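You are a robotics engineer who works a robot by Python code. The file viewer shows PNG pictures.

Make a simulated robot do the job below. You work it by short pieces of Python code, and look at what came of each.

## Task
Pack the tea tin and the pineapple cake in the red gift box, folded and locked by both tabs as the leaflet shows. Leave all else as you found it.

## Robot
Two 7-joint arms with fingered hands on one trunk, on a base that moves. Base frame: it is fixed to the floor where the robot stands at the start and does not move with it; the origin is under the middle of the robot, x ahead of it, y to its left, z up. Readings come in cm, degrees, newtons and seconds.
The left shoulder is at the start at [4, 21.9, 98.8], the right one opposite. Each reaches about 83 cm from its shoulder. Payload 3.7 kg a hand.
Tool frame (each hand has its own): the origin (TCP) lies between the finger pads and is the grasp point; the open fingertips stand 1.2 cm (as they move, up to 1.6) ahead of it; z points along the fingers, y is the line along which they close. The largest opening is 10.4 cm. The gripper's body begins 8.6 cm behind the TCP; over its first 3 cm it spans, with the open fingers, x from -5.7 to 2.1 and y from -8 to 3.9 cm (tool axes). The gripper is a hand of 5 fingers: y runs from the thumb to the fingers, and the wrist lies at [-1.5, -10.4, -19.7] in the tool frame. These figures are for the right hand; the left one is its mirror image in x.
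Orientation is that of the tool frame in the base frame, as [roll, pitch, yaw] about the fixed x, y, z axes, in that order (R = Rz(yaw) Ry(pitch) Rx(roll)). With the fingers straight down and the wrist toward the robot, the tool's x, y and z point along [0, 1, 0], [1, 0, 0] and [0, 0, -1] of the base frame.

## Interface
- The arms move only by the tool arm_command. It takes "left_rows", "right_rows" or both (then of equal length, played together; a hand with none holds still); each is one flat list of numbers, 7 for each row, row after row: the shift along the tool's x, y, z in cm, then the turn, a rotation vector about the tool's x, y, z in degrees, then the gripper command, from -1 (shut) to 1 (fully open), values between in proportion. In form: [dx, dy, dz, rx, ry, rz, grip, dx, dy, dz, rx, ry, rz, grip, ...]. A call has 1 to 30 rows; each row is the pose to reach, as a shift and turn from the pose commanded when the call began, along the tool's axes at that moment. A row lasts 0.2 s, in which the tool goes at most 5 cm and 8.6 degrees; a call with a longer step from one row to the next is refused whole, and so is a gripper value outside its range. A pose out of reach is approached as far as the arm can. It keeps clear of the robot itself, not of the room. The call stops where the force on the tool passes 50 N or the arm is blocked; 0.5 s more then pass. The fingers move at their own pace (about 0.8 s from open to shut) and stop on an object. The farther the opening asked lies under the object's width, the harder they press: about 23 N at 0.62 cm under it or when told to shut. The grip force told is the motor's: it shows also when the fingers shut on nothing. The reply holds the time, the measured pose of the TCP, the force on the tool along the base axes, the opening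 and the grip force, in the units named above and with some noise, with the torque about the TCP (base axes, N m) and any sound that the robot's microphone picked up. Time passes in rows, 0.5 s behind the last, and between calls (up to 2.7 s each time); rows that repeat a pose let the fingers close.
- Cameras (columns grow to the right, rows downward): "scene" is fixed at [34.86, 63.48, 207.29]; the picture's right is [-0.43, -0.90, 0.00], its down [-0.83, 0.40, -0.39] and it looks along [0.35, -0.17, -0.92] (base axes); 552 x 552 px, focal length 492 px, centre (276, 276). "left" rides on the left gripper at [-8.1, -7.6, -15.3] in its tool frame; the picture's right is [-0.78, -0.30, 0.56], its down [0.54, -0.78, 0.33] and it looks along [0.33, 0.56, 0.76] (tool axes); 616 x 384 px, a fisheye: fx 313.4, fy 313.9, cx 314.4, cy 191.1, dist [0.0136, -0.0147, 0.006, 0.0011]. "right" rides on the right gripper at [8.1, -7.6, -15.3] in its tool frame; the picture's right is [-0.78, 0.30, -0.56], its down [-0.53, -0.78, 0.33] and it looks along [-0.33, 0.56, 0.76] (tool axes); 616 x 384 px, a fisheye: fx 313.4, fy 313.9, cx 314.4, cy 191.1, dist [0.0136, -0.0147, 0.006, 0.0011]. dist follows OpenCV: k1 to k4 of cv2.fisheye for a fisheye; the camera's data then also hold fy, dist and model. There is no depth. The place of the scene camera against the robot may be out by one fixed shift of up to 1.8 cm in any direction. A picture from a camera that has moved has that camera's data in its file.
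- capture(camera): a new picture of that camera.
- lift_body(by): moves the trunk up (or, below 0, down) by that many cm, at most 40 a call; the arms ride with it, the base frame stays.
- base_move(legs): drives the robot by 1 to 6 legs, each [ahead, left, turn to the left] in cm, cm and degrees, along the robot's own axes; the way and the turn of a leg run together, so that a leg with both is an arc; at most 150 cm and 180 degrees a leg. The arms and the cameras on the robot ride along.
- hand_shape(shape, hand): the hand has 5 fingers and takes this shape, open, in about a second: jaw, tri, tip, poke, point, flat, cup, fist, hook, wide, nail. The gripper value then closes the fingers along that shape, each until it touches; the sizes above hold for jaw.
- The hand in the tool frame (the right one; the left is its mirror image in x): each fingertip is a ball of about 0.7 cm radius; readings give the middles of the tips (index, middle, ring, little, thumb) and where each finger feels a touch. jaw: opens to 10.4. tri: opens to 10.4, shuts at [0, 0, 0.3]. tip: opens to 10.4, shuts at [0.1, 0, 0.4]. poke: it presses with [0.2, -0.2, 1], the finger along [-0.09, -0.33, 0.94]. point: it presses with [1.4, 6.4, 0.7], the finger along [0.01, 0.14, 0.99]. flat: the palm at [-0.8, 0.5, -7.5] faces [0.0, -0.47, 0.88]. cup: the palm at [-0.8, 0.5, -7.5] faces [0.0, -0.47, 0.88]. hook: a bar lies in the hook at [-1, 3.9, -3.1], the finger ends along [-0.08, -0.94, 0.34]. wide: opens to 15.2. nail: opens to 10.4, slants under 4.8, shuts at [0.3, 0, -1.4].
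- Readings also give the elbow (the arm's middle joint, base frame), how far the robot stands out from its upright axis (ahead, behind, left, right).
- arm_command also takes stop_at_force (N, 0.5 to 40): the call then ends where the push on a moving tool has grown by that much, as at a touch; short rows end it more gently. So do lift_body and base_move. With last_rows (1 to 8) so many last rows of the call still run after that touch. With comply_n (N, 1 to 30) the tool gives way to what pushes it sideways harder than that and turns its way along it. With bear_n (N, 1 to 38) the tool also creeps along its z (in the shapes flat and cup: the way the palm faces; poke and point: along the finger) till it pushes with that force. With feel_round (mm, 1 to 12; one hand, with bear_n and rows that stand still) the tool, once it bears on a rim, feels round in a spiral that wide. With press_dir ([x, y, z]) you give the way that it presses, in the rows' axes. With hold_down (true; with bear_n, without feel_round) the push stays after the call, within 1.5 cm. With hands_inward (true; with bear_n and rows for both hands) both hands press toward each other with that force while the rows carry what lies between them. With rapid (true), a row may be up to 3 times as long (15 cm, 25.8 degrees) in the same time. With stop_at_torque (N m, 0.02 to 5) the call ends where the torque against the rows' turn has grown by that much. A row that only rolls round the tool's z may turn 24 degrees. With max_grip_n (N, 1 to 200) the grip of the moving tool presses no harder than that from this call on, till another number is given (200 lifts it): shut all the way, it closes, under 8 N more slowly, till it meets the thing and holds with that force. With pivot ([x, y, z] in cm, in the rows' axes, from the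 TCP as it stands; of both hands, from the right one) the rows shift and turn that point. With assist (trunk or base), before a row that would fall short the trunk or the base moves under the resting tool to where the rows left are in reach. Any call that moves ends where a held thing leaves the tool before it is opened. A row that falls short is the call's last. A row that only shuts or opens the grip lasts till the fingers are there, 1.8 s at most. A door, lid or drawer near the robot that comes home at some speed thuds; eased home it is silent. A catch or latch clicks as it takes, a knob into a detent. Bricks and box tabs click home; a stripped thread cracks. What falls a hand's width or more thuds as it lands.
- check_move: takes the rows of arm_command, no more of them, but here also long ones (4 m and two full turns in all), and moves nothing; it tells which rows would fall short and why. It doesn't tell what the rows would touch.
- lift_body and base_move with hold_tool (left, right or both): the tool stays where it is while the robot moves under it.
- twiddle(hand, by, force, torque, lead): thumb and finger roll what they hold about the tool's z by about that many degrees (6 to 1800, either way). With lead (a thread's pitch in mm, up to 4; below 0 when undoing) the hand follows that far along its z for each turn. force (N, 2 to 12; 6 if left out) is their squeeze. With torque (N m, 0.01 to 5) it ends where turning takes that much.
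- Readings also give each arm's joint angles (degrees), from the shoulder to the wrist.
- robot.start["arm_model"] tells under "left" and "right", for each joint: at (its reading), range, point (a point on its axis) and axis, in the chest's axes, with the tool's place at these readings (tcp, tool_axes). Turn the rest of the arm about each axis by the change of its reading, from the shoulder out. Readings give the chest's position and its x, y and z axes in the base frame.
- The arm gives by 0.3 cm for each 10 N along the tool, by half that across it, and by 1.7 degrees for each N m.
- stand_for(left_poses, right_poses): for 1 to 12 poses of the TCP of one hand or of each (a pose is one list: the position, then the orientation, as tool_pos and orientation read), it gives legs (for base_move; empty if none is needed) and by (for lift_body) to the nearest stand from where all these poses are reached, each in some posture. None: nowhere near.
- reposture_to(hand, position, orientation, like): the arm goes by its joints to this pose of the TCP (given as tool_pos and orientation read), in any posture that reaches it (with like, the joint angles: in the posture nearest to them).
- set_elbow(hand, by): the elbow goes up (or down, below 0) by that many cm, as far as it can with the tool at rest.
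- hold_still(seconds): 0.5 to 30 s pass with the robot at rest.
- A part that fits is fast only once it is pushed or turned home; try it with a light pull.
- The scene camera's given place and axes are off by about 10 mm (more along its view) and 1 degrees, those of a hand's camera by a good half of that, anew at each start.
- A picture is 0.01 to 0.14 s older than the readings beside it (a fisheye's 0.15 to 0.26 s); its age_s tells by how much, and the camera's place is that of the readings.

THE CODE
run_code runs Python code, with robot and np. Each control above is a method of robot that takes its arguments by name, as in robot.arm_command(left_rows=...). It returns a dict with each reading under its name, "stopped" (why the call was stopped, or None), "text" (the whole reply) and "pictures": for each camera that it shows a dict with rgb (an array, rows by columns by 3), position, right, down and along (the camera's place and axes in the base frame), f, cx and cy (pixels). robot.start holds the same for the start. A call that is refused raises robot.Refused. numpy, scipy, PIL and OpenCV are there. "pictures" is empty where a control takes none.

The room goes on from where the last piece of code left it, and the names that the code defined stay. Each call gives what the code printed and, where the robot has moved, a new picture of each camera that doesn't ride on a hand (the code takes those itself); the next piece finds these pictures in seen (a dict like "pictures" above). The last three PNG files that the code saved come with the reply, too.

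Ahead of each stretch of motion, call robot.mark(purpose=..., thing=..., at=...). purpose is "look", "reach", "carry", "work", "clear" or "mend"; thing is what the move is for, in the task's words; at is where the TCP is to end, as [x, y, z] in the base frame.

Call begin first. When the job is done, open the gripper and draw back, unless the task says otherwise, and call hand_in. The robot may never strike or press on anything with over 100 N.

Request:
begin()

```text
The code runs in /workdir/runs/start0.
clock: 0.0
left_tool_pos: [37.57, 42.9, 96.53]
left_orientation: [179.9, 0.1, 90.0]
left_ft_force: [-0.8, 0.9, 1.1]
left_ft_torque: [-0.03, -0.03, 0.0]
left_width: 10.31
left_gripper_force: 0.1
left_shape: jaw
left_fingertips: [[-0.57, 5.76, 0.35], [1.1, 5.9, 0.38], [2.84, 5.94, 0.02], [4.34, 5.63, -1.82], [-0.01, -5.89, 0.18]]
left_joint angles: [8.8, 87.5, 30.3, 114.0, 88.8, -92.8, 22.7]
left_elbow: [5.89, 53.52, 99.03]
right_tool_pos: [42.48, 3.14, 99.24]
right_orientation: [-180.0, 0.1, 90.0]
right_ft_force: [0.3, -0.1, 0.2]
right_ft_torque: [0.01, -0.02, 0.0]
right_width: 10.36
right_gripper_force: 0.0
right_shape: jaw
right_fingertips: [[0.63, 5.79, 0.29], [-1.1, 5.87, 0.41], [-2.83, 5.87, 0.0], [-4.28, 5.78, -1.88], [0.03, -5.94, 0.22]]
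right_joint angles: [114.3, 13.1, -77.1, 101.8, -100.3, 102.0, -93.8]
right_elbow: [32.49, -27.29, 112.09]
trunk travel left (down, up): [-22.5, 24.6]
robot x, y, heading: [-0.21, -0.29, 0.2]
stands out: [50.1, 42.8, 60.2, 32.8]
chest position: [0.09, 0.25, 98.8]
chest axes: [[1.0, 0.0, -0.0006], [0.0, 1.0, -0.0021], [0.0006, 0.0021, 1.0]]
at 0 s; pictures: scene
```

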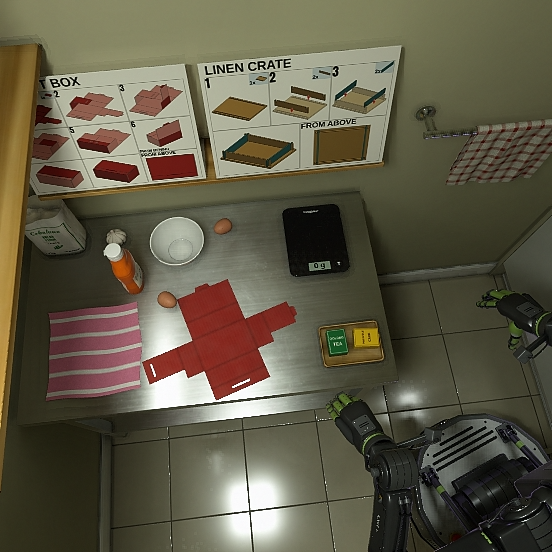

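```python
from PIL import Image
import cv2, json
print(robot.start.keys())
for k,v in robot.start.items():
    if k not in ('pictures','text'): print(k, v)
P={}
for c in ['scene','left','right']:
    r=robot.capture(camera=c)
    P[c]=r['pictures'][c]
    print(c,{k:v for k,v in P[c].items() if k!='rgb'})
im=Image.fromarray(P['scene']['rgb'])
im.crop((20,50,230,210)).resize((1260,960),Image.LANCZOS).save('leaf.png')
Image.fromarray(P['left']['rgb']).resize((1232,768),Image.LANCZOS).save('l.png')
Image.fromarray(P['right']['rgb']).resize((1232,768),Image.LANCZOS).save('r.png')
```

```text
dict_keys(['stopped', 'text', 'clock', 'left_tool_pos', 'left_orientation', 'left_ft_force', 'left_ft_torque', 'left_width', 'left_gripper_force', 'left_shape', 'left_fingertips', 'left_joint angles', 'left_elbow', 'right_tool_pos', 'right_orientation', 'right_ft_force', 'right_ft_torque', 'right_width', 'right_gripper_force', 'right_shape', 'right_fingertips', 'right_joint angles', 'right_elbow', 'trunk travel left (down, up)', 'robot x, y, heading', 'stands out', 'chest position', 'chest axes', 'pictures', 'arm_model'])
stopped None
clock 0.0
left_tool_pos [37.57, 42.9, 96.53]
left_orientation [179.9, 0.1, 90.0]
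left_ft_force [-0.8, 0.9, 1.1]
left_ft_torque [-0.03, -0.03, 0.0]
left_width 10.31
left_gripper_force 0.1
left_shape jaw
left_fingertips [[-0.57, 5.76, 0.35], [1.1, 5.9, 0.38], [2.84, 5.94, 0.02], [4.34, 5.63, -1.82], [-0.01, -5.89, 0.18]]
left_joint angles [8.8, 87.5, 30.3, 114.0, 88.8, -92.8, 22.7]
left_elbow [5.89, 53.52, 99.03]
right_tool_pos [42.48, 3.14, 99.24]
right_orientation [-180.0, 0.1, 90.0]
right_ft_force [0.3, -0.1, 0.2]
right_ft_torque [0.01, -0.02, 0.0]
right_width 10.36
right_gripper_force 0.0
right_shape jaw
right_fingertips [[0.63, 5.79, 0.29], [-1.1, 5.87, 0.41], [-2.83, 5.87, 0.0], [-4.28, 5.78, -1.88], [0.03, -5.94, 0.22]]
right_joint angles [114.3, 13.1, -77.1, 101.8, -100.3, 102.0, -93.8]
right_elbow [32.49, -27.29, 112.09]
trunk travel left (down, up) [-22.5, 24.6]
robot x, y, heading [-0.21, -0.29, 0.2]
stands out [50.1, 42.8, 60.2, 32.8]
chest position [0.09, 0.25, 98.8]
chest axes [[1.0, 0.0, -0.0006], [0.0, 1.0, -0.0021], [0.0006, 0.0021, 1.0]]
arm_model {'left': {'at': [8.78, 87.51, 30.28, 113.98, 88.78, -92.77, 22.68], 'range': [[-66.0, 170.0], [-23.0, 147.0], [-147.0, 147.0], [2.0, 144.0], [-164.0, 164.0], [-115.0, 115.0], [-172.0, 172.0]], 'point': [[3.94, 14.86, 0.09], [3.94, 21.71, 0.11], [4.01, 31.22, -0.28], [5.71, 53.44, 0.07], [12.97, 51.66, 6.06], [27.03, 43.95, 17.85], [30.35, 43.96, 13.46]], 'axis': [[0.0, -1.0, -0.0021], [0.9882, -0.0003, 0.1533], [-0.0067, -0.9991, 0.0409], [0.6305, -0.0359, -0.7754], [-0.7065, 0.3872, -0.5924], [-0.308, -0.9218, -0.2352], [-0.6024, -0.0024, 0.7982]], 'slides': [False, False, False, False, False, False, False], 'tcp': [37.49, 42.51, -1.87], 'tool_axes': [[0.0002, 1.0, 0.0032], [1.0, -0.0002, 0.0007], [0.0007, 0.0032, -1.0]]}, 'right': {'at': [114.3, 13.14, -77.1, 101.82, -100.28, 102.05, -93.76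], 'range': [[-66.0, 170.0], [-23.0, 147.0], [-147.0, 147.0], [2.0, 144.0], [-164.0, 164.0], [-115.0, 115.0], [-172.0, 172.0]], 'point': [[3.94, -15.27, 0.03], [3.94, -22.12, 0.02], [12.39, -24.29, 3.83], [32.31, -27.46, 13.32], [33.39, -18.38, 16.18], [31.92, 1.04, 20.33], [35.23, 1.05, 15.94]], 'axis': [[0.0, -1.0, -0.0021], [0.4121, 0.0019, -0.9111], [0.8873, -0.2281, 0.4008], [-0.4479, -0.2193, 0.8668], [-0.0742, 0.9752, 0.2084], [-0.7967, 0.0677, -0.6006], [0.6021, 0.0024, -0.7984]], 'slides': [False, False, False, False, False, False, False], 'tcp': [42.37, 2.6, 0.61], 'tool_axes': [[0.0002, 1.0, 0.0031], [1.0, -0.0002, 0.0003], [0.0003, 0.0031, -1.0]]}}
scene {'position': array([ 34.86,  63.48, 207.29]), 'right': array([-0.4341, -0.9009,  0.    ]), 'down': array([-0.8284,  0.3991, -0.393 ]), 'along': array([ 0.3541, -0.1706, -0.9195]), 'f': 491.6, 'cx': 276.0, 'cy': 276.0, 'age_s': 0.068}
left {'position': array([ 29.88,  34.86, 111.84]), 'right': array([-0.2949, -0.7773, -0.5558]), 'down': array([-0.7779,  0.5331, -0.3328]), 'along': array([ 0.555 ,  0.3342, -0.7617]), 'f': 313.4, 'cx': 314.4, 'cy': 191.1, 'fy': 313.9, 'dist': array([ 0.0136, -0.0147,  0.006 ,  0.0011]), 'model': 'fisheye', 'age_s': 0.19}
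right {'position': array([ 34.78,  11.17, 114.51]), 'right': array([ 0.2951, -0.7752,  0.5584]), 'down': array([-0.7769, -0.5349, -0.332 ]), 'along': array([ 0.5561, -0.3359, -0.7602]), 'f': 313.4, 'cx': 314.4, 'cy': 191.1, 'fy': 313.9, 'dist': array([ 0.0136, -0.0147,  0.006 ,  0.0011]), 'model': 'fisheye', 'age_s': 0.189}
at 0 s; pictures: leaf.png, l.png, r.png
```

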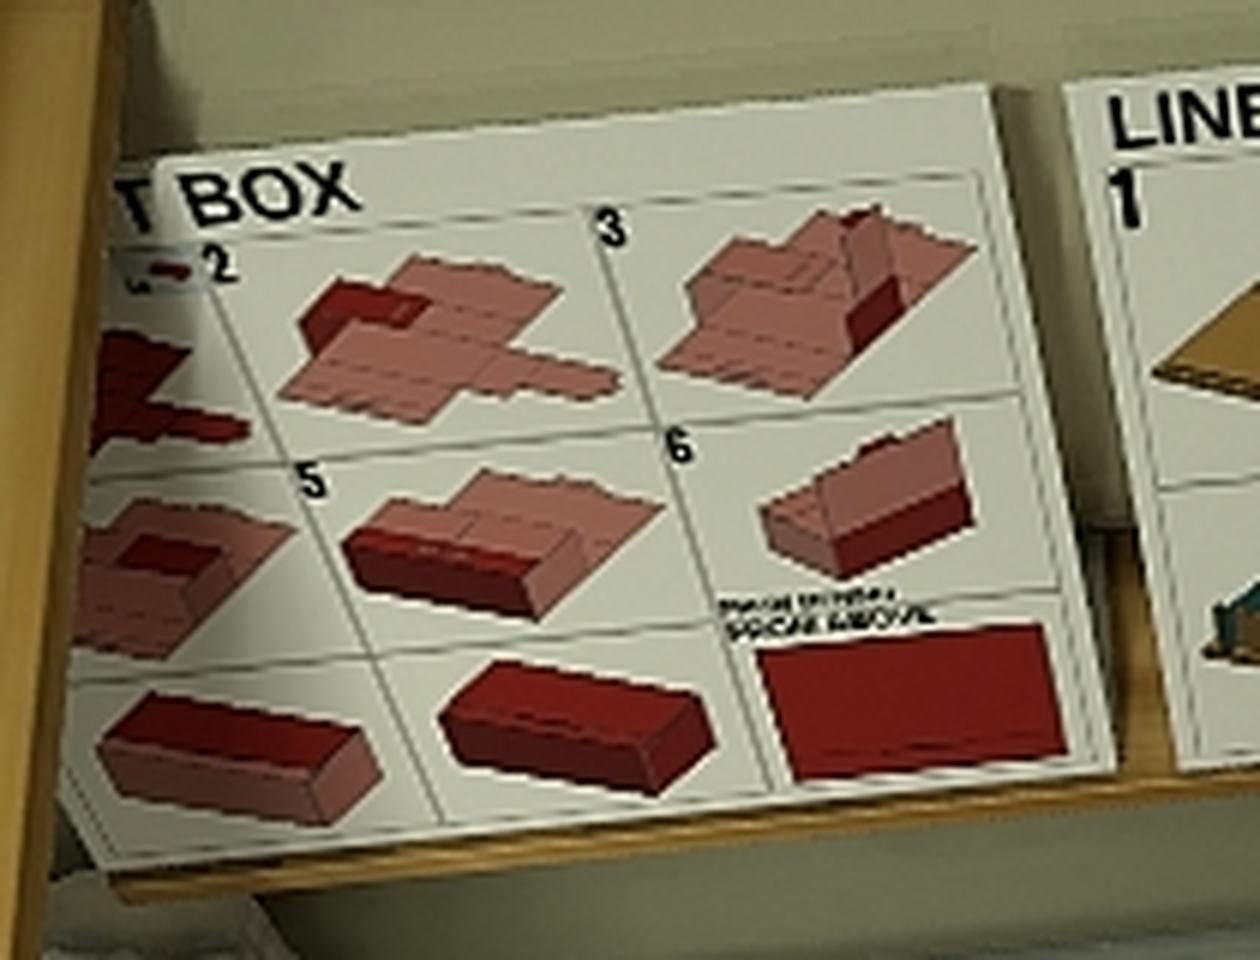

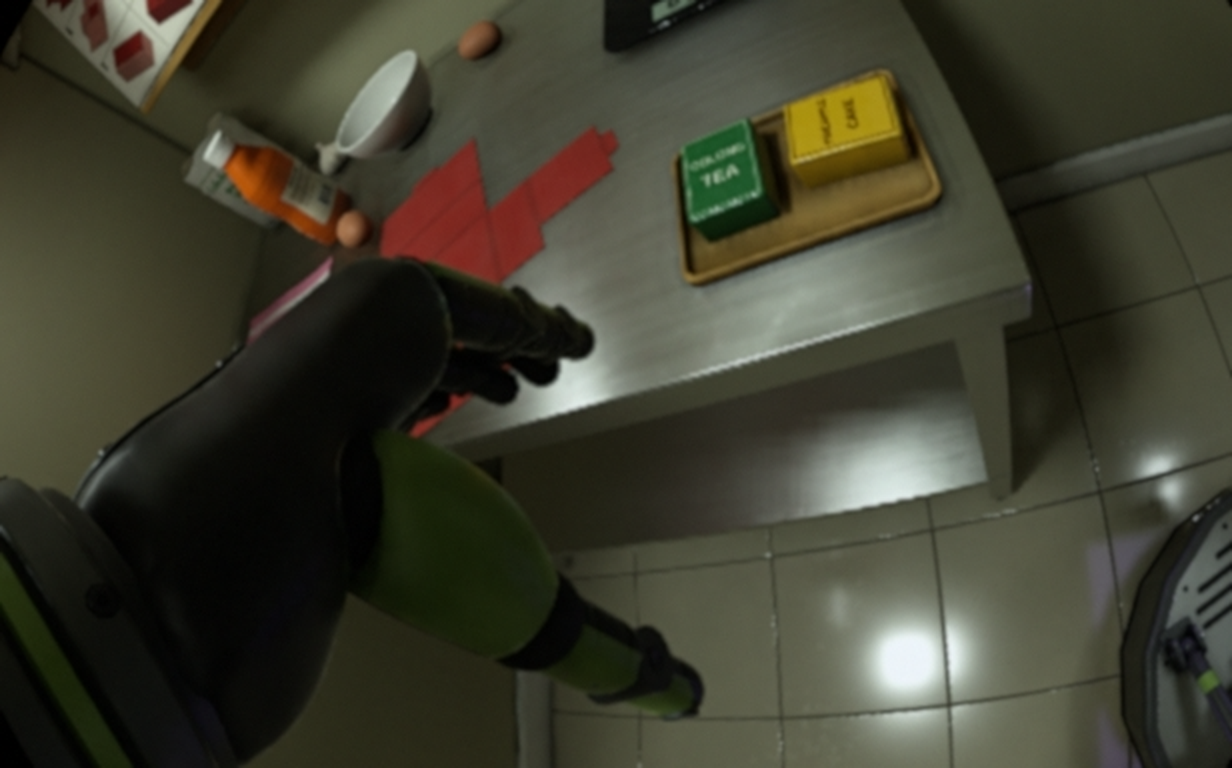

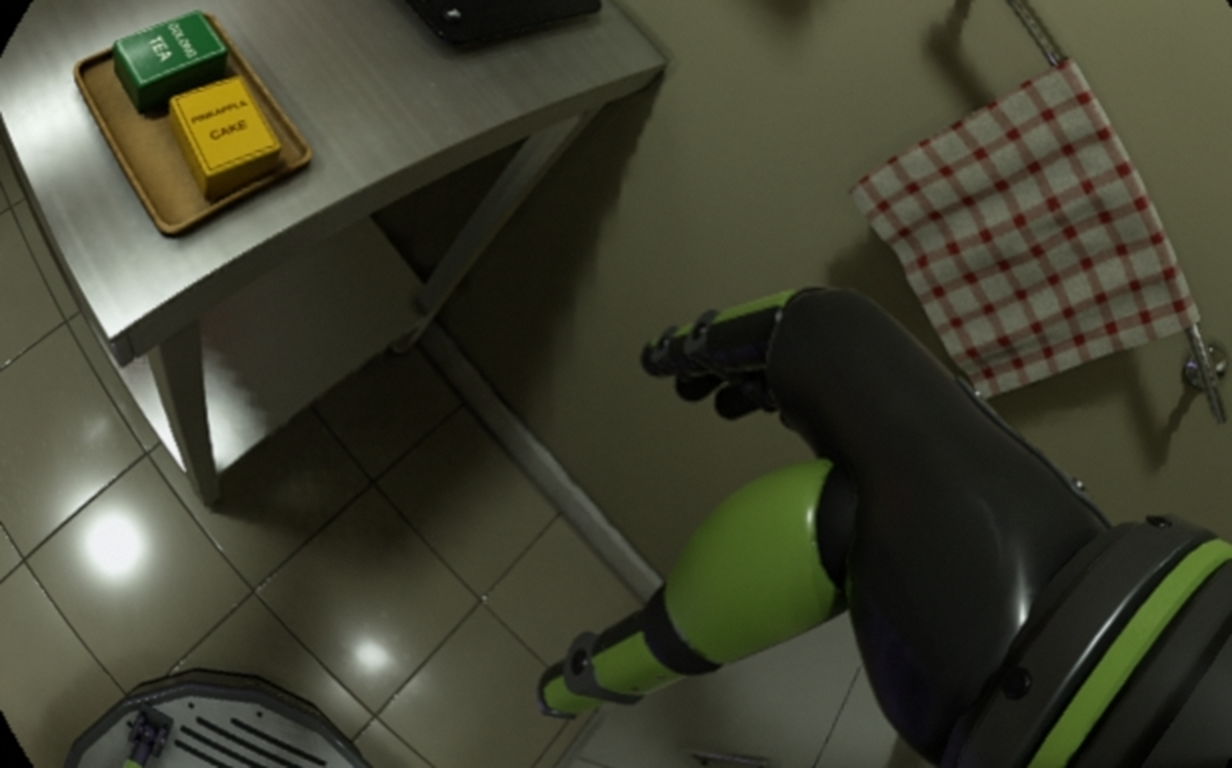

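```python
from scipy.spatial.transform import Rotation as Rot
def cap(c,n=6):
    acc=None
    for i in range(n):
        p=robot.capture(camera=c)['pictures'][c]
        acc=p['rgb'].astype(float) if acc is None else acc+p['rgb']
    p=dict(p); p['rgb']=(acc/n).round().astype(np.uint8); p['rgbf']=acc/n
    return p
def ray(p,u,v):
    if p.get('model')=='fisheye':
        K=np.array([[p['f'],0,p['cx']],[0,p['fy'],p['cy']],[0,0,1.]])
        x=(u-p['cx'])/p['f']; y=(v-p['cy'])/p['fy']
        td=np.hypot(x,y); th=td; k=p['dist']
        for i in range(10):
            f=th*(1+k[0]*th**2+k[1]*th**4+k[2]*th**6+k[3]*th**8)-td
            df=1+3*k[0]*th**2+5*k[1]*th**4+7*k[2]*th**6+9*k[3]*th**8
            th-=f/df
        s=np.sin(th)/max(td,1e-9)
        d=np.array([x*s,y*s,np.cos(th)])
    else:
        d=np.array([(u-p['cx'])/p['f'],(v-p['cy'])/p['f'],1.])
    D=d[0]*np.array(p['right'])+d[1]*np.array(p['down'])+d[2]*np.array(p['along'])
    return np.array(p['position'],float),D/np.linalg.norm(D)
def proj(p,X):
    X=np.atleast_2d(np.array(X,float))-np.array(p['position'])
    x=X@np.array(p['right']); y=X@np.array(p['down']); z=X@np.array(p['along'])
    if p.get('model')=='fisheye':
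        r=np.hypot(x,y); th=np.arctan2(r,z); k=p['dist']
        td=th*(1+k[0]*th**2+k[1]*th**4+k[2]*th**6+k[3]*th**8)
        s=td/np.maximum(r,1e-9)
        return np.stack([p['f']*x*s+p['cx'],p['fy']*y*s+p['cy']],1)
    return np.stack([p['f']*x/z+p['cx'],p['f']*y/z+p['cy']],1)
def onz(p,u,v,z):
    o,d=ray(p,u,v); return o+d*(z-o[2])/d[2]
def tri(obs):
    A=np.zeros((3,3)); b=np.zeros(3); L=[]
    for p,u,v in obs:
        o,d=ray(p,u,v); M=np.eye(3)-np.outer(d,d); A+=M; b+=M@o; L.append((o,M))
    X=np.linalg.solve(A,b)
    return X,[round(float(np.linalg.norm(M@(X-o))),2) for o,M in L]
def crop(p,box,s,name,gain=1.0,grid=10):
    x0,y0,x1,y1=box
    a=np.clip(p['rgb'].astype(float)*gain,0,255).astype(np.uint8)
    im=np.array(Image.fromarray(a).crop(box).resize(((x1-x0)*s,(y1-y0)*s),Image.BICUBIC))
    if grid:
        for x in range((x0//grid+1)*grid,x1,grid):
            X=int((x-x0+0.5)*s); cv2.line(im,(X,0),(X,8),(255,255,0),1); cv2.putText(im,str(x),(X-12,20),0,0.38,(255,255,0),1)
        for y in range((y0//grid+1)*grid,y1,grid):
            Y=int((y-y0+0.5)*s); cv2.line(im,(0,Y),(8,Y),(255,255,0),1); cv2.putText(im,str(y),(10,Y+4),0,0.38,(255,255,0),1)
    Image.fromarray(im).save(name)
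np.set_printoptions(precision=2,suppress=True,linewidth=160)
S0=cap('scene',16); L0=cap('left',8); R0=cap('right',8)
crop(S0,(130,265,310,410),7,'a.png',1.5)
crop(S0,(310,305,400,400),10,'b.png',1.3)
crop(S0,(20,55,215,205),7,'c.png',1.3,0)
```

```text
at 0 s; pictures: a.png, b.png, c.png
```

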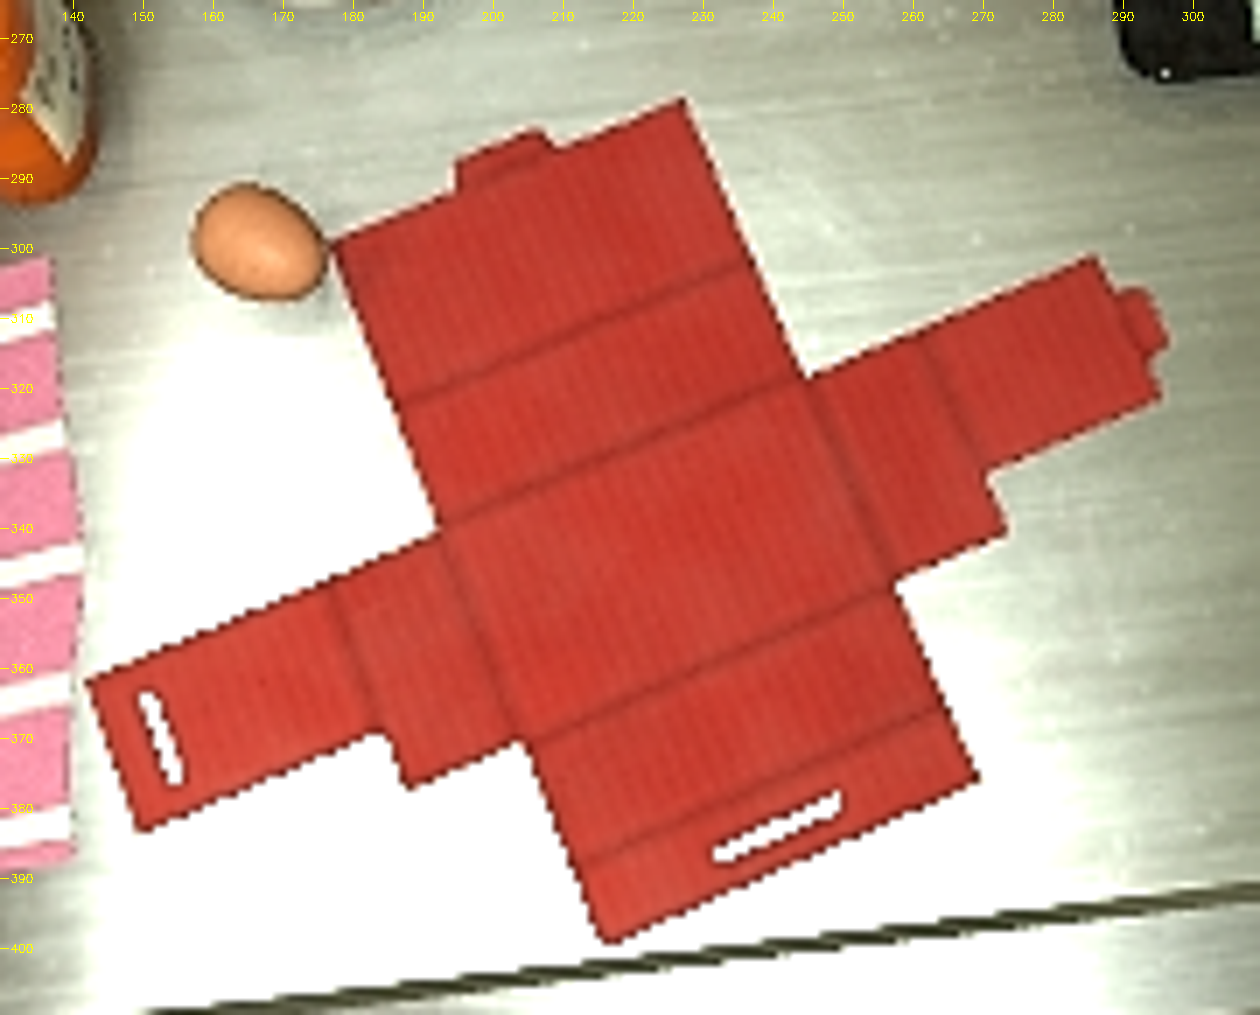

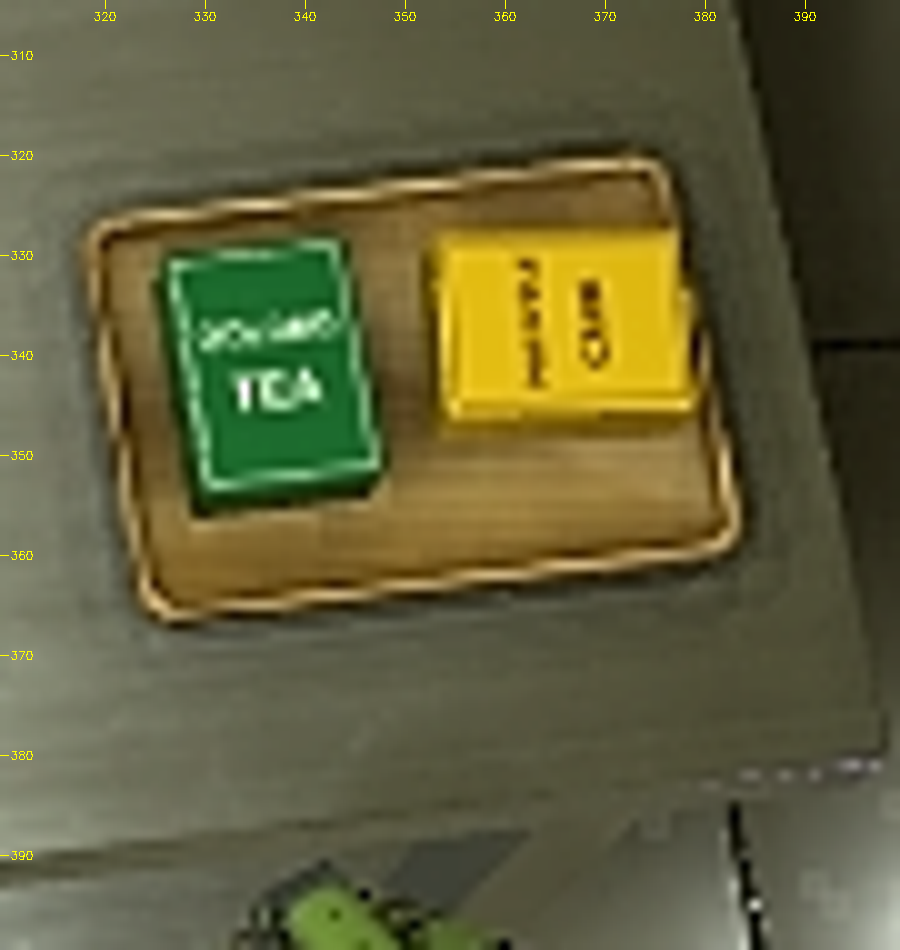

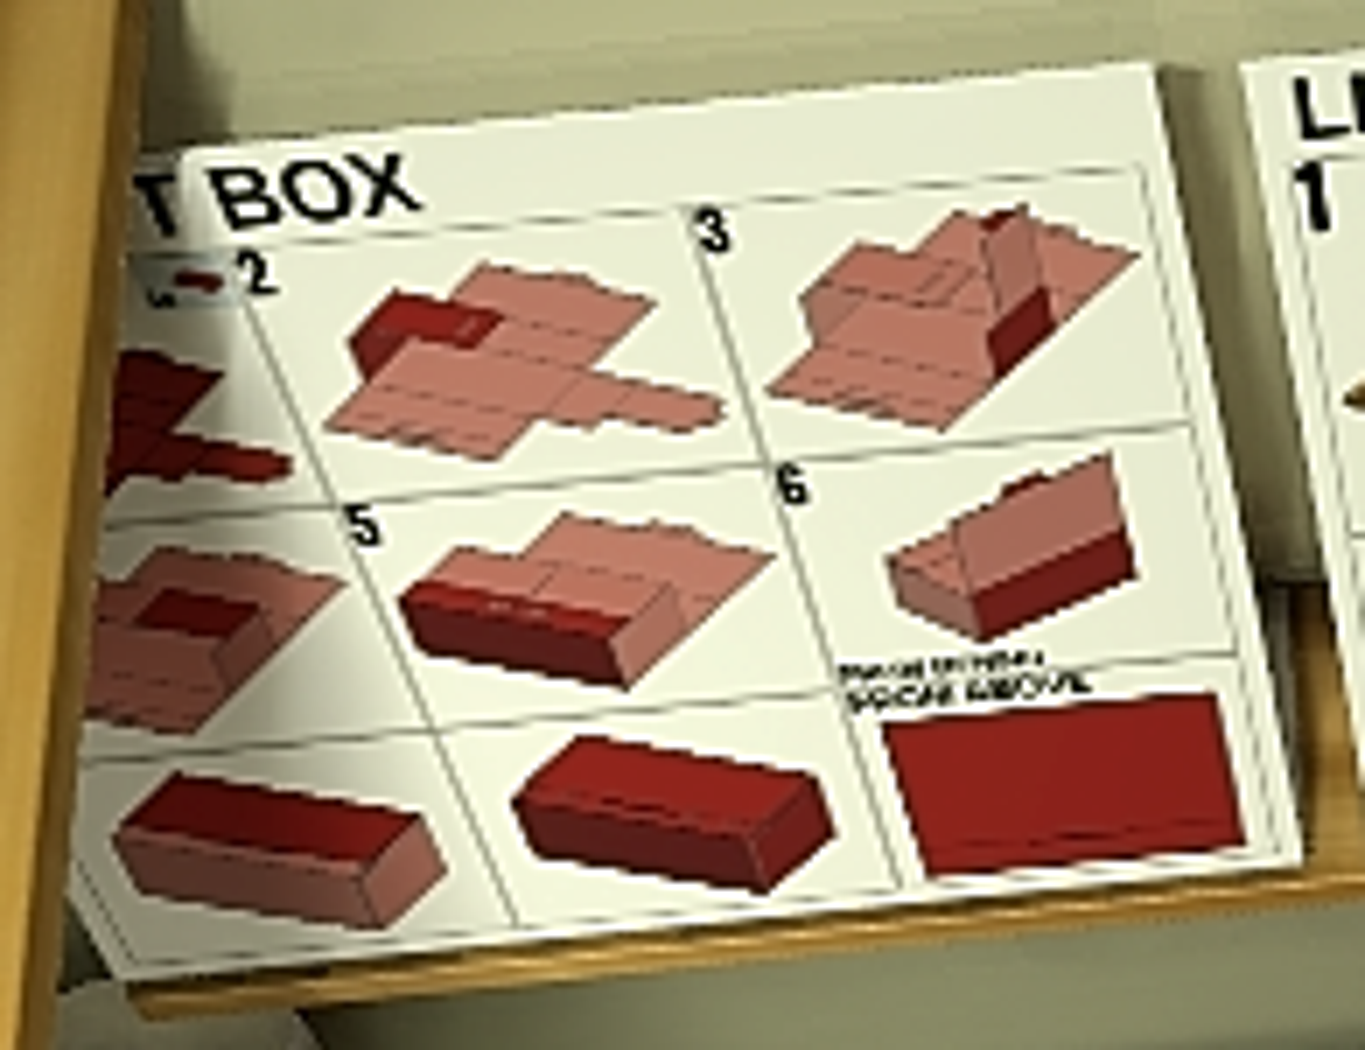

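```python
crop(L0,(180,50,320,230),6,'a.png',1.5)
crop(L0,(325,20,530,170),6,'b.png',1.5)
crop(R0,(20,0,180,190),6,'c.png',1.5)
```

```text
at 0 s; pictures: a.png, b.png, c.png
```

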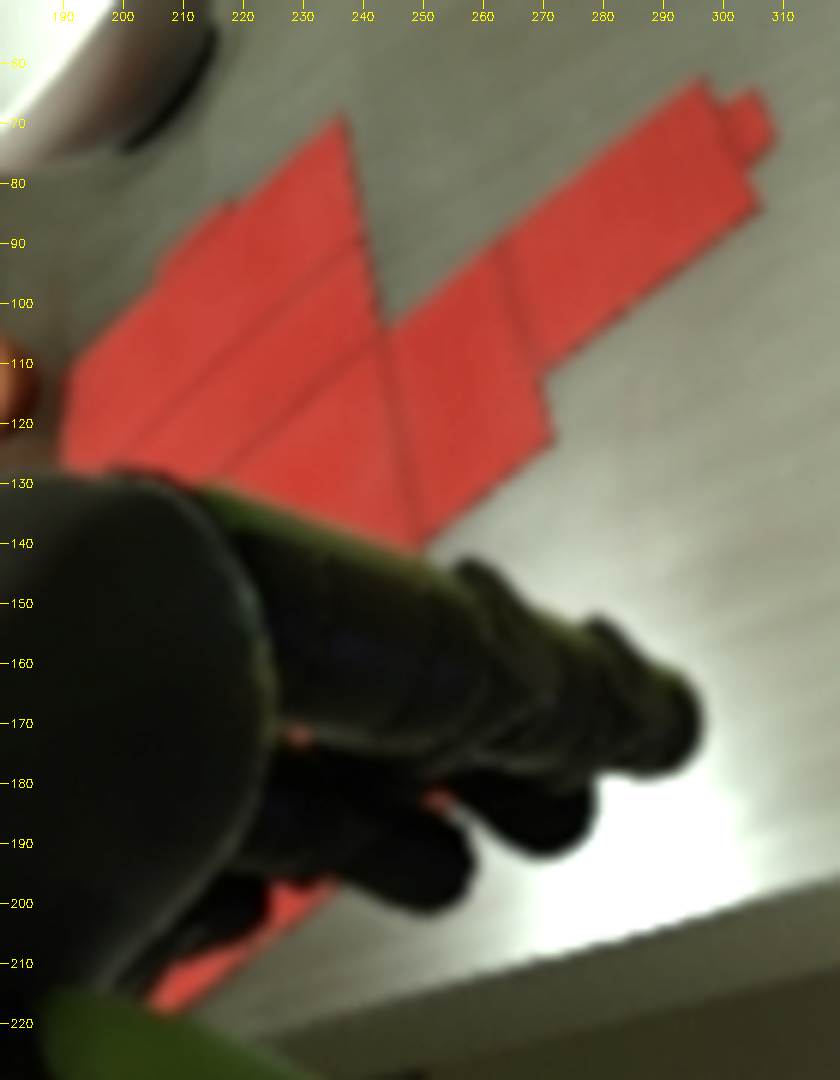

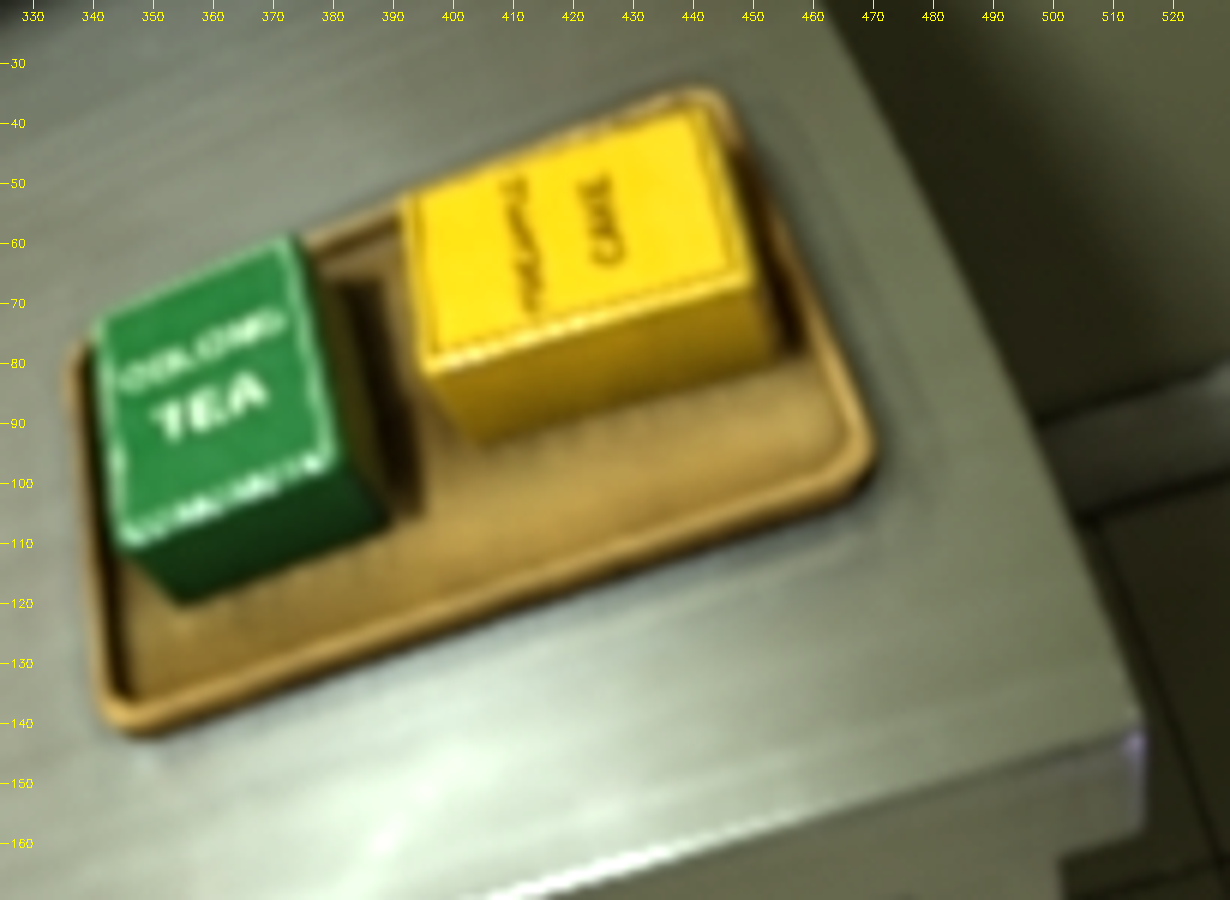

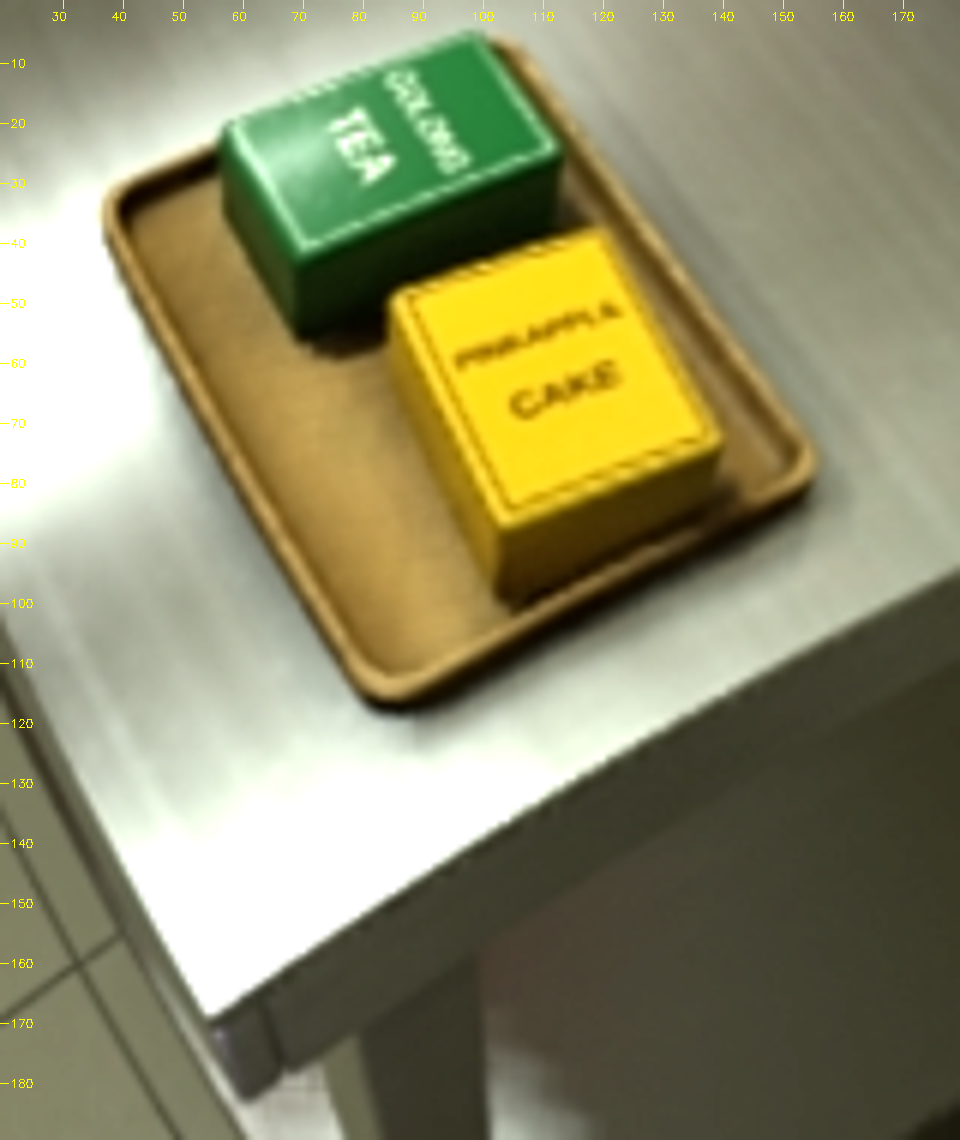

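```python
pts={
'tinFL':dict(S=(325.8,330.2),L=(339.5,72.5),R=(99.2,4.2)),
'tinFR':dict(S=(343.5,328),L=(373.3,58.2),R=(113.5,24.8)),
'tinNR':dict(S=(347.8,351.7),L=(381.5,97.8),R=(69.5,43.2)),
'tinNL':dict(S=(329.5,354.2),L=(343.7,110.8),R=(55.8,20.3)),
'cakeFL':dict(S=(353.3,327.7),L=(390.8,52.5),R=(119.8,37.5)),
'cakeFR':dict(S=(377.5,327.3),L=(442,36.2),R=(140.2,72.8)),
'cakeNR':dict(S=(379.5,345.5),L=(450.3,66.2),R=(103.3,87.8)),
'cakeNL':dict(S=(354.5,346.5),L=(394.5,81.5),R=(83.8,48.8)),
'tab':dict(S=(398.3,380.5),L=(515,141),R=(54.8,169.2)),
'lidFR':dict(S=(227.2,278.4),L=(236.7,68.2)),
'baseFR':dict(S=(244.9,318.5),L=(244.2,104.5)),
'rfF':dict(S=(285.9,300.9),L=(297,62)),
'rfN':dict(S=(295.6,321.4),L=(306.7,84.2)),
'rwN':dict(S=(273.5,340.6),L=(272.2,122.8)),
'baseNR':dict(S=(257.4,347.6),L=(249.8,141.2)),
}
C={'S':S0,'L':L0,'R':R0}
for k,d in pts.items():
    print(k,*tri([(C[c],*uv) for c,uv in d.items()]), tri([(C[c],*uv) for c,uv in d.items() if c!='S'])[0] if 'R' in d else '')
from scipy.optimize import least_squares
def adj(p,x):
    q=dict(p); R=Rot.from_rotvec(np.radians(x[3:6])).as_matrix()
    q['position']=np.array(p['position'])+x[:3]
    for k in ('right','down','along'): q[k]=R@np.array(p[k])
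    return q
names=list(pts)
X0=np.array([tri([(C[c],*uv) for c,uv in pts[k].items()])[0] for k in names])
flat=['tab','lidFR','baseFR','rfF','rfN','rwN','baseNR']
def res(x):
    cs={c:adj(C[c],x[6*i:6*i+6]) for i,c in enumerate('SLR')}
    X=x[19:].reshape(-1,3); r=[]
    for k,Xk in zip(names,X):
        for c,uv in pts[k].items(): r+=list((proj(cs[c],Xk)[0]-uv)/0.6)
        if k in flat: r.append((Xk[2]-x[18]-(0 if k=='tab' else 0.2))/0.05)
    r+=list(x[0:3]/1.2)+list(x[3:6]/0.7)+list(x[6:9]/0.35)+list(x[9:12]/0.4)+list(x[12:15]/0.35)+list(x[15:18]/0.4)
    for g in (X[0:4],X[4:8]): r+=list((g[:,2]-g[:,2].mean())/0.05)
    return np.array(r)
s=least_squares(res,np.r_[np.zeros(18),75,X0.ravel()])
print(s.x[:19],s.cost)
XX=dict(zip(names,s.x[19:].reshape(-1,3)))
for k in XX: print(k,XX[k])
Sa=adj(S0,s.x[:6]); La=adj(L0,s.x[6:12]); Ra=adj(R0,s.x[12:18]); ZT=s.x[18]; scene_corr=s.x[:6].copy()
```

```text
tinFL [62.34 36.42 85.07] [0.63, 0.82, 0.77] [62.74 36.94 84.49]
tinFR [60.92 31.91 84.86] [0.58, 0.69, 0.75] [61.03 32.25 84.53]
tinNR [54.91 34.01 84.63] [0.72, 0.72, 0.67] [55.12 34.52 84.04]
tinNL [56.29 38.54 85.01] [0.69, 0.79, 0.75] [56.59 39.14 84.35]
cakeFL [59.89 29.65 84.81] [0.66, 0.76, 0.8] [60.01 30.02 84.44]
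cakeFR [57.27 23.71 84.71] [0.49, 0.52, 0.76] [57.   23.92 84.77]
cakeNR [52.84 25.72 84.58] [0.56, 0.53, 0.74] [52.66 25.97 84.5 ]
cakeNL [55.38 31.75 84.87] [0.59, 0.71, 0.76] [55.47 32.1  84.5 ]
tab [43.1  24.95 81.07] [0.72, 0.31, 0.62] [42.81 25.2  80.96]
lidFR [87.3  53.3  83.78] [0.49, 0.49] 
baseFR [74.79 53.6  83.68] [0.44, 0.44] 
rfF [74.71 41.68 83.32] [0.46, 0.46] 
rfN [68.43 41.95 83.16] [0.54, 0.54] 
rwN [66.09 49.47 83.4 ] [0.57, 0.57] 
baseNR [66.05 54.1  83.6 ] [0.7, 0.7] 
[-0.61  0.47  0.72  0.16  0.25 -0.34  0.13 -0.41 -0.55 -0.21  0.55 -0.04 -0.08  0.37  0.49  0.22 -0.05  0.12 82.17] 13.40936267879184
tinFL [61.4  36.5  85.45]
tinFR [59.84 32.04 85.44]
tinNR [53.84 34.12 85.4 ]
tinNL [55.41 38.58 85.45]
cakeFL [58.77 29.87 85.46]
cakeFR [56.12 24.04 85.48]
cakeNR [51.76 26.03 85.46]
cakeNL [54.41 31.9  85.48]
tab [42.23 25.31 82.16]
lidFR [87.14 53.22 82.37]
baseFR [74.53 53.53 82.37]
rfF [74.1  41.52 82.37]
rfN [67.7  41.82 82.36]
rwN [65.59 49.39 82.37]
baseNR [65.66 54.14 82.37]
at 0 s; pictures: none, as the robot has not moved
```

```python
def sc(X,Y,x0=130,y0=265,s=7): return (x0+X/s-0.5,y0+Y/s-0.5)
B={'bFL':sc(440,532),'bFR':sc(808,378),'bNR':sc(895,582),'bNL':sc(524,740),
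'lidFL':sc(330,243),'lidFR':sc(684,97),'lidcL':sc(396,410),'lidcR':sc(752,258),
'tabL0':sc(456,192),'tabL1':sc(456,160),'tabR1':sc(540,127),'tabR0':sc(560,150),
'rfF':sc(1095,255),'rfN':sc(1163,398),'rwN':sc(1008,533),'rwN2':sc(985,473),'rwF':sc(922,332),'rt0':sc(1115,292),'rt1':sc(1146,287),'rt2':sc(1170,342),'rt3':sc(1146,360),
'lfF':sc(85,680),'lfN':sc(140,833),'lwN':sc(408,792),'lwN2':sc(385,733),'lwF':sc(328,580),'ls0':sc(146,690),'ls1':sc(178,786),
'nL':sc(603,947),'nR':sc(981,780),'ncL':sc(580,872),'ncR':sc(948,705),'ns0':sc(712,858),'ns1':sc(843,798),'egg':sc(260,245)}
W={k:onz(Sa,*v,ZT+0.2) for k,v in B.items()}
c=(W['bFL']+W['bFR']+W['bNR']+W['bNL'])/4
ey=(W['lfF']-W['rfF']); ey/=np.linalg.norm(ey); ex=np.cross(ey,[0,0,1])
print(c,ex,np.degrees(np.arctan2(ex[1],ex[0])))
for k in W: print(k,W[k],np.array([(W[k]-c)@ex,(W[k]-c)@ey]))
def rect(p,z,c,ex,ey,half=(25,30),s=20,name=None,gain=1.3):
    a=np.arange(half[0],-half[0],-1/s); b=np.arange(half[1],-half[1],-1/s)
    A,Bb=np.meshgrid(a,b,indexing='ij')
    X=np.array([c[0],c[1],z])+A[...,None]*ex+Bb[...,None]*ey
    uv=proj(p,X.reshape(-1,3)).reshape(A.shape+(2,)).astype(np.float32)
    im=cv2.remap(np.clip(p['rgb']*gain,0,255).astype(np.uint8),uv[...,0],uv[...,1],cv2.INTER_CUBIC)
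    st=5 if s<30 else 1
    for t in range(-int(half[0]),int(half[0])+1):
        if t%st==0:
            Y=int((half[0]-t)*s); cv2.line(im,(0,Y),(12,Y),(0,255,255),1); cv2.putText(im,str(t),(14,Y+4),0,0.45,(0,255,255),1)
    for t in range(-int(half[1]),int(half[1])+1):
        if t%st==0:
            Xp=int((half[1]-t)*s); cv2.line(im,(Xp,0),(Xp,12),(0,255,255),1); cv2.putText(im,str(t),(Xp-8,26),0,0.45,(0,255,255),1)
    if name: Image.fromarray(im).save(name)
    return im
rect(Sa,ZT+0.2,c,ex,ey,(25,28),22,'a.png',1.2)
rect(Sa,ZT+0.2,np.array([60,50,0]),np.array([1,0,0.]),np.array([0,1,0.]),(70,80),7,'b.png',1.2);
crop(L0,(0,0,130,70),9,'c.png',1.5,0)
```

```text
[70.38 61.26 82.37] [ 1.   -0.04  0.  ] -2.0625420047311636
bFL [74.99 68.58 82.37] [4.34 7.47]
bFR [74.42 53.64 82.37] [ 4.31 -7.47]
bNR [65.74 54.05 82.37] [-4.37 -7.38]
bNL [66.36 68.79 82.37] [-4.28  7.38]
lidFL [87.58 68.03 82.37] [16.94  7.38]
lidFR [87.15 53.19 82.37] [17.05 -7.47]
lidcL [80.16 68.27 82.37] [9.52 7.35]
lidcR [79.8  53.56 82.37] [ 9.7  -7.36]
tabL0 [87.39 62.82 82.37] [16.94  2.17]
tabL1 [88.64 62.31 82.37] [18.21  1.7 ]
tabR1 [88.47 58.8  82.37] [18.17 -1.81]
tabR0 [87.23 58.48 82.37] [16.94 -2.18]
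rfF [74.07 41.55 82.37] [  4.39 -19.57]
rfN [67.74 41.81 82.37] [ -1.94 -19.54]
rwN [65.58 49.44 82.37] [ -4.37 -11.99]
rwN2 [68.06 49.2  82.37] [ -1.88 -12.14]
rwF [74.18 48.93 82.37] [  4.24 -12.19]
rt0 [72.37 41.54 82.37] [  2.7  -19.64]
rt1 [72.02 40.37 82.37] [  2.4  -20.82]
rt2 [69.63 40.55 82.37] [ -0.01 -20.73]
rt3 [69.38 41.71 82.37] [ -0.29 -19.58]
lfF [75.54 82.49 82.37] [ 4.39 21.39]
lfN [69.36 82.62 82.37] [-1.79 21.31]
lwN [66.47 73.33 82.37] [-4.35 11.92]
lwN2 [68.84 73.27 82.37] [-1.97 11.95]
lwF [75.12 73.03 82.37] [ 4.31 11.93]
ls0 [74.2  80.59 82.37] [ 3.12 19.45]
ls1 [70.36 80.78 82.37] [-0.73 19.51]
nL [58.25 69.14 82.37] [-12.41   7.44]
nR [57.68 54.38 82.37] [-12.44  -7.34]
ncL [61.05 68.83 82.37] [-9.59  7.23]
ncR [60.7  54.27 82.37] [-9.42 -7.34]
ns0 [59.42 64.35 82.37] [-11.07   2.69]
ns1 [59.3  59.18 82.37] [-11.    -2.48]
egg [88.69 70.5  82.37] [17.97  9.89]
at 0 s; pictures: a.png, b.png, c.png
```

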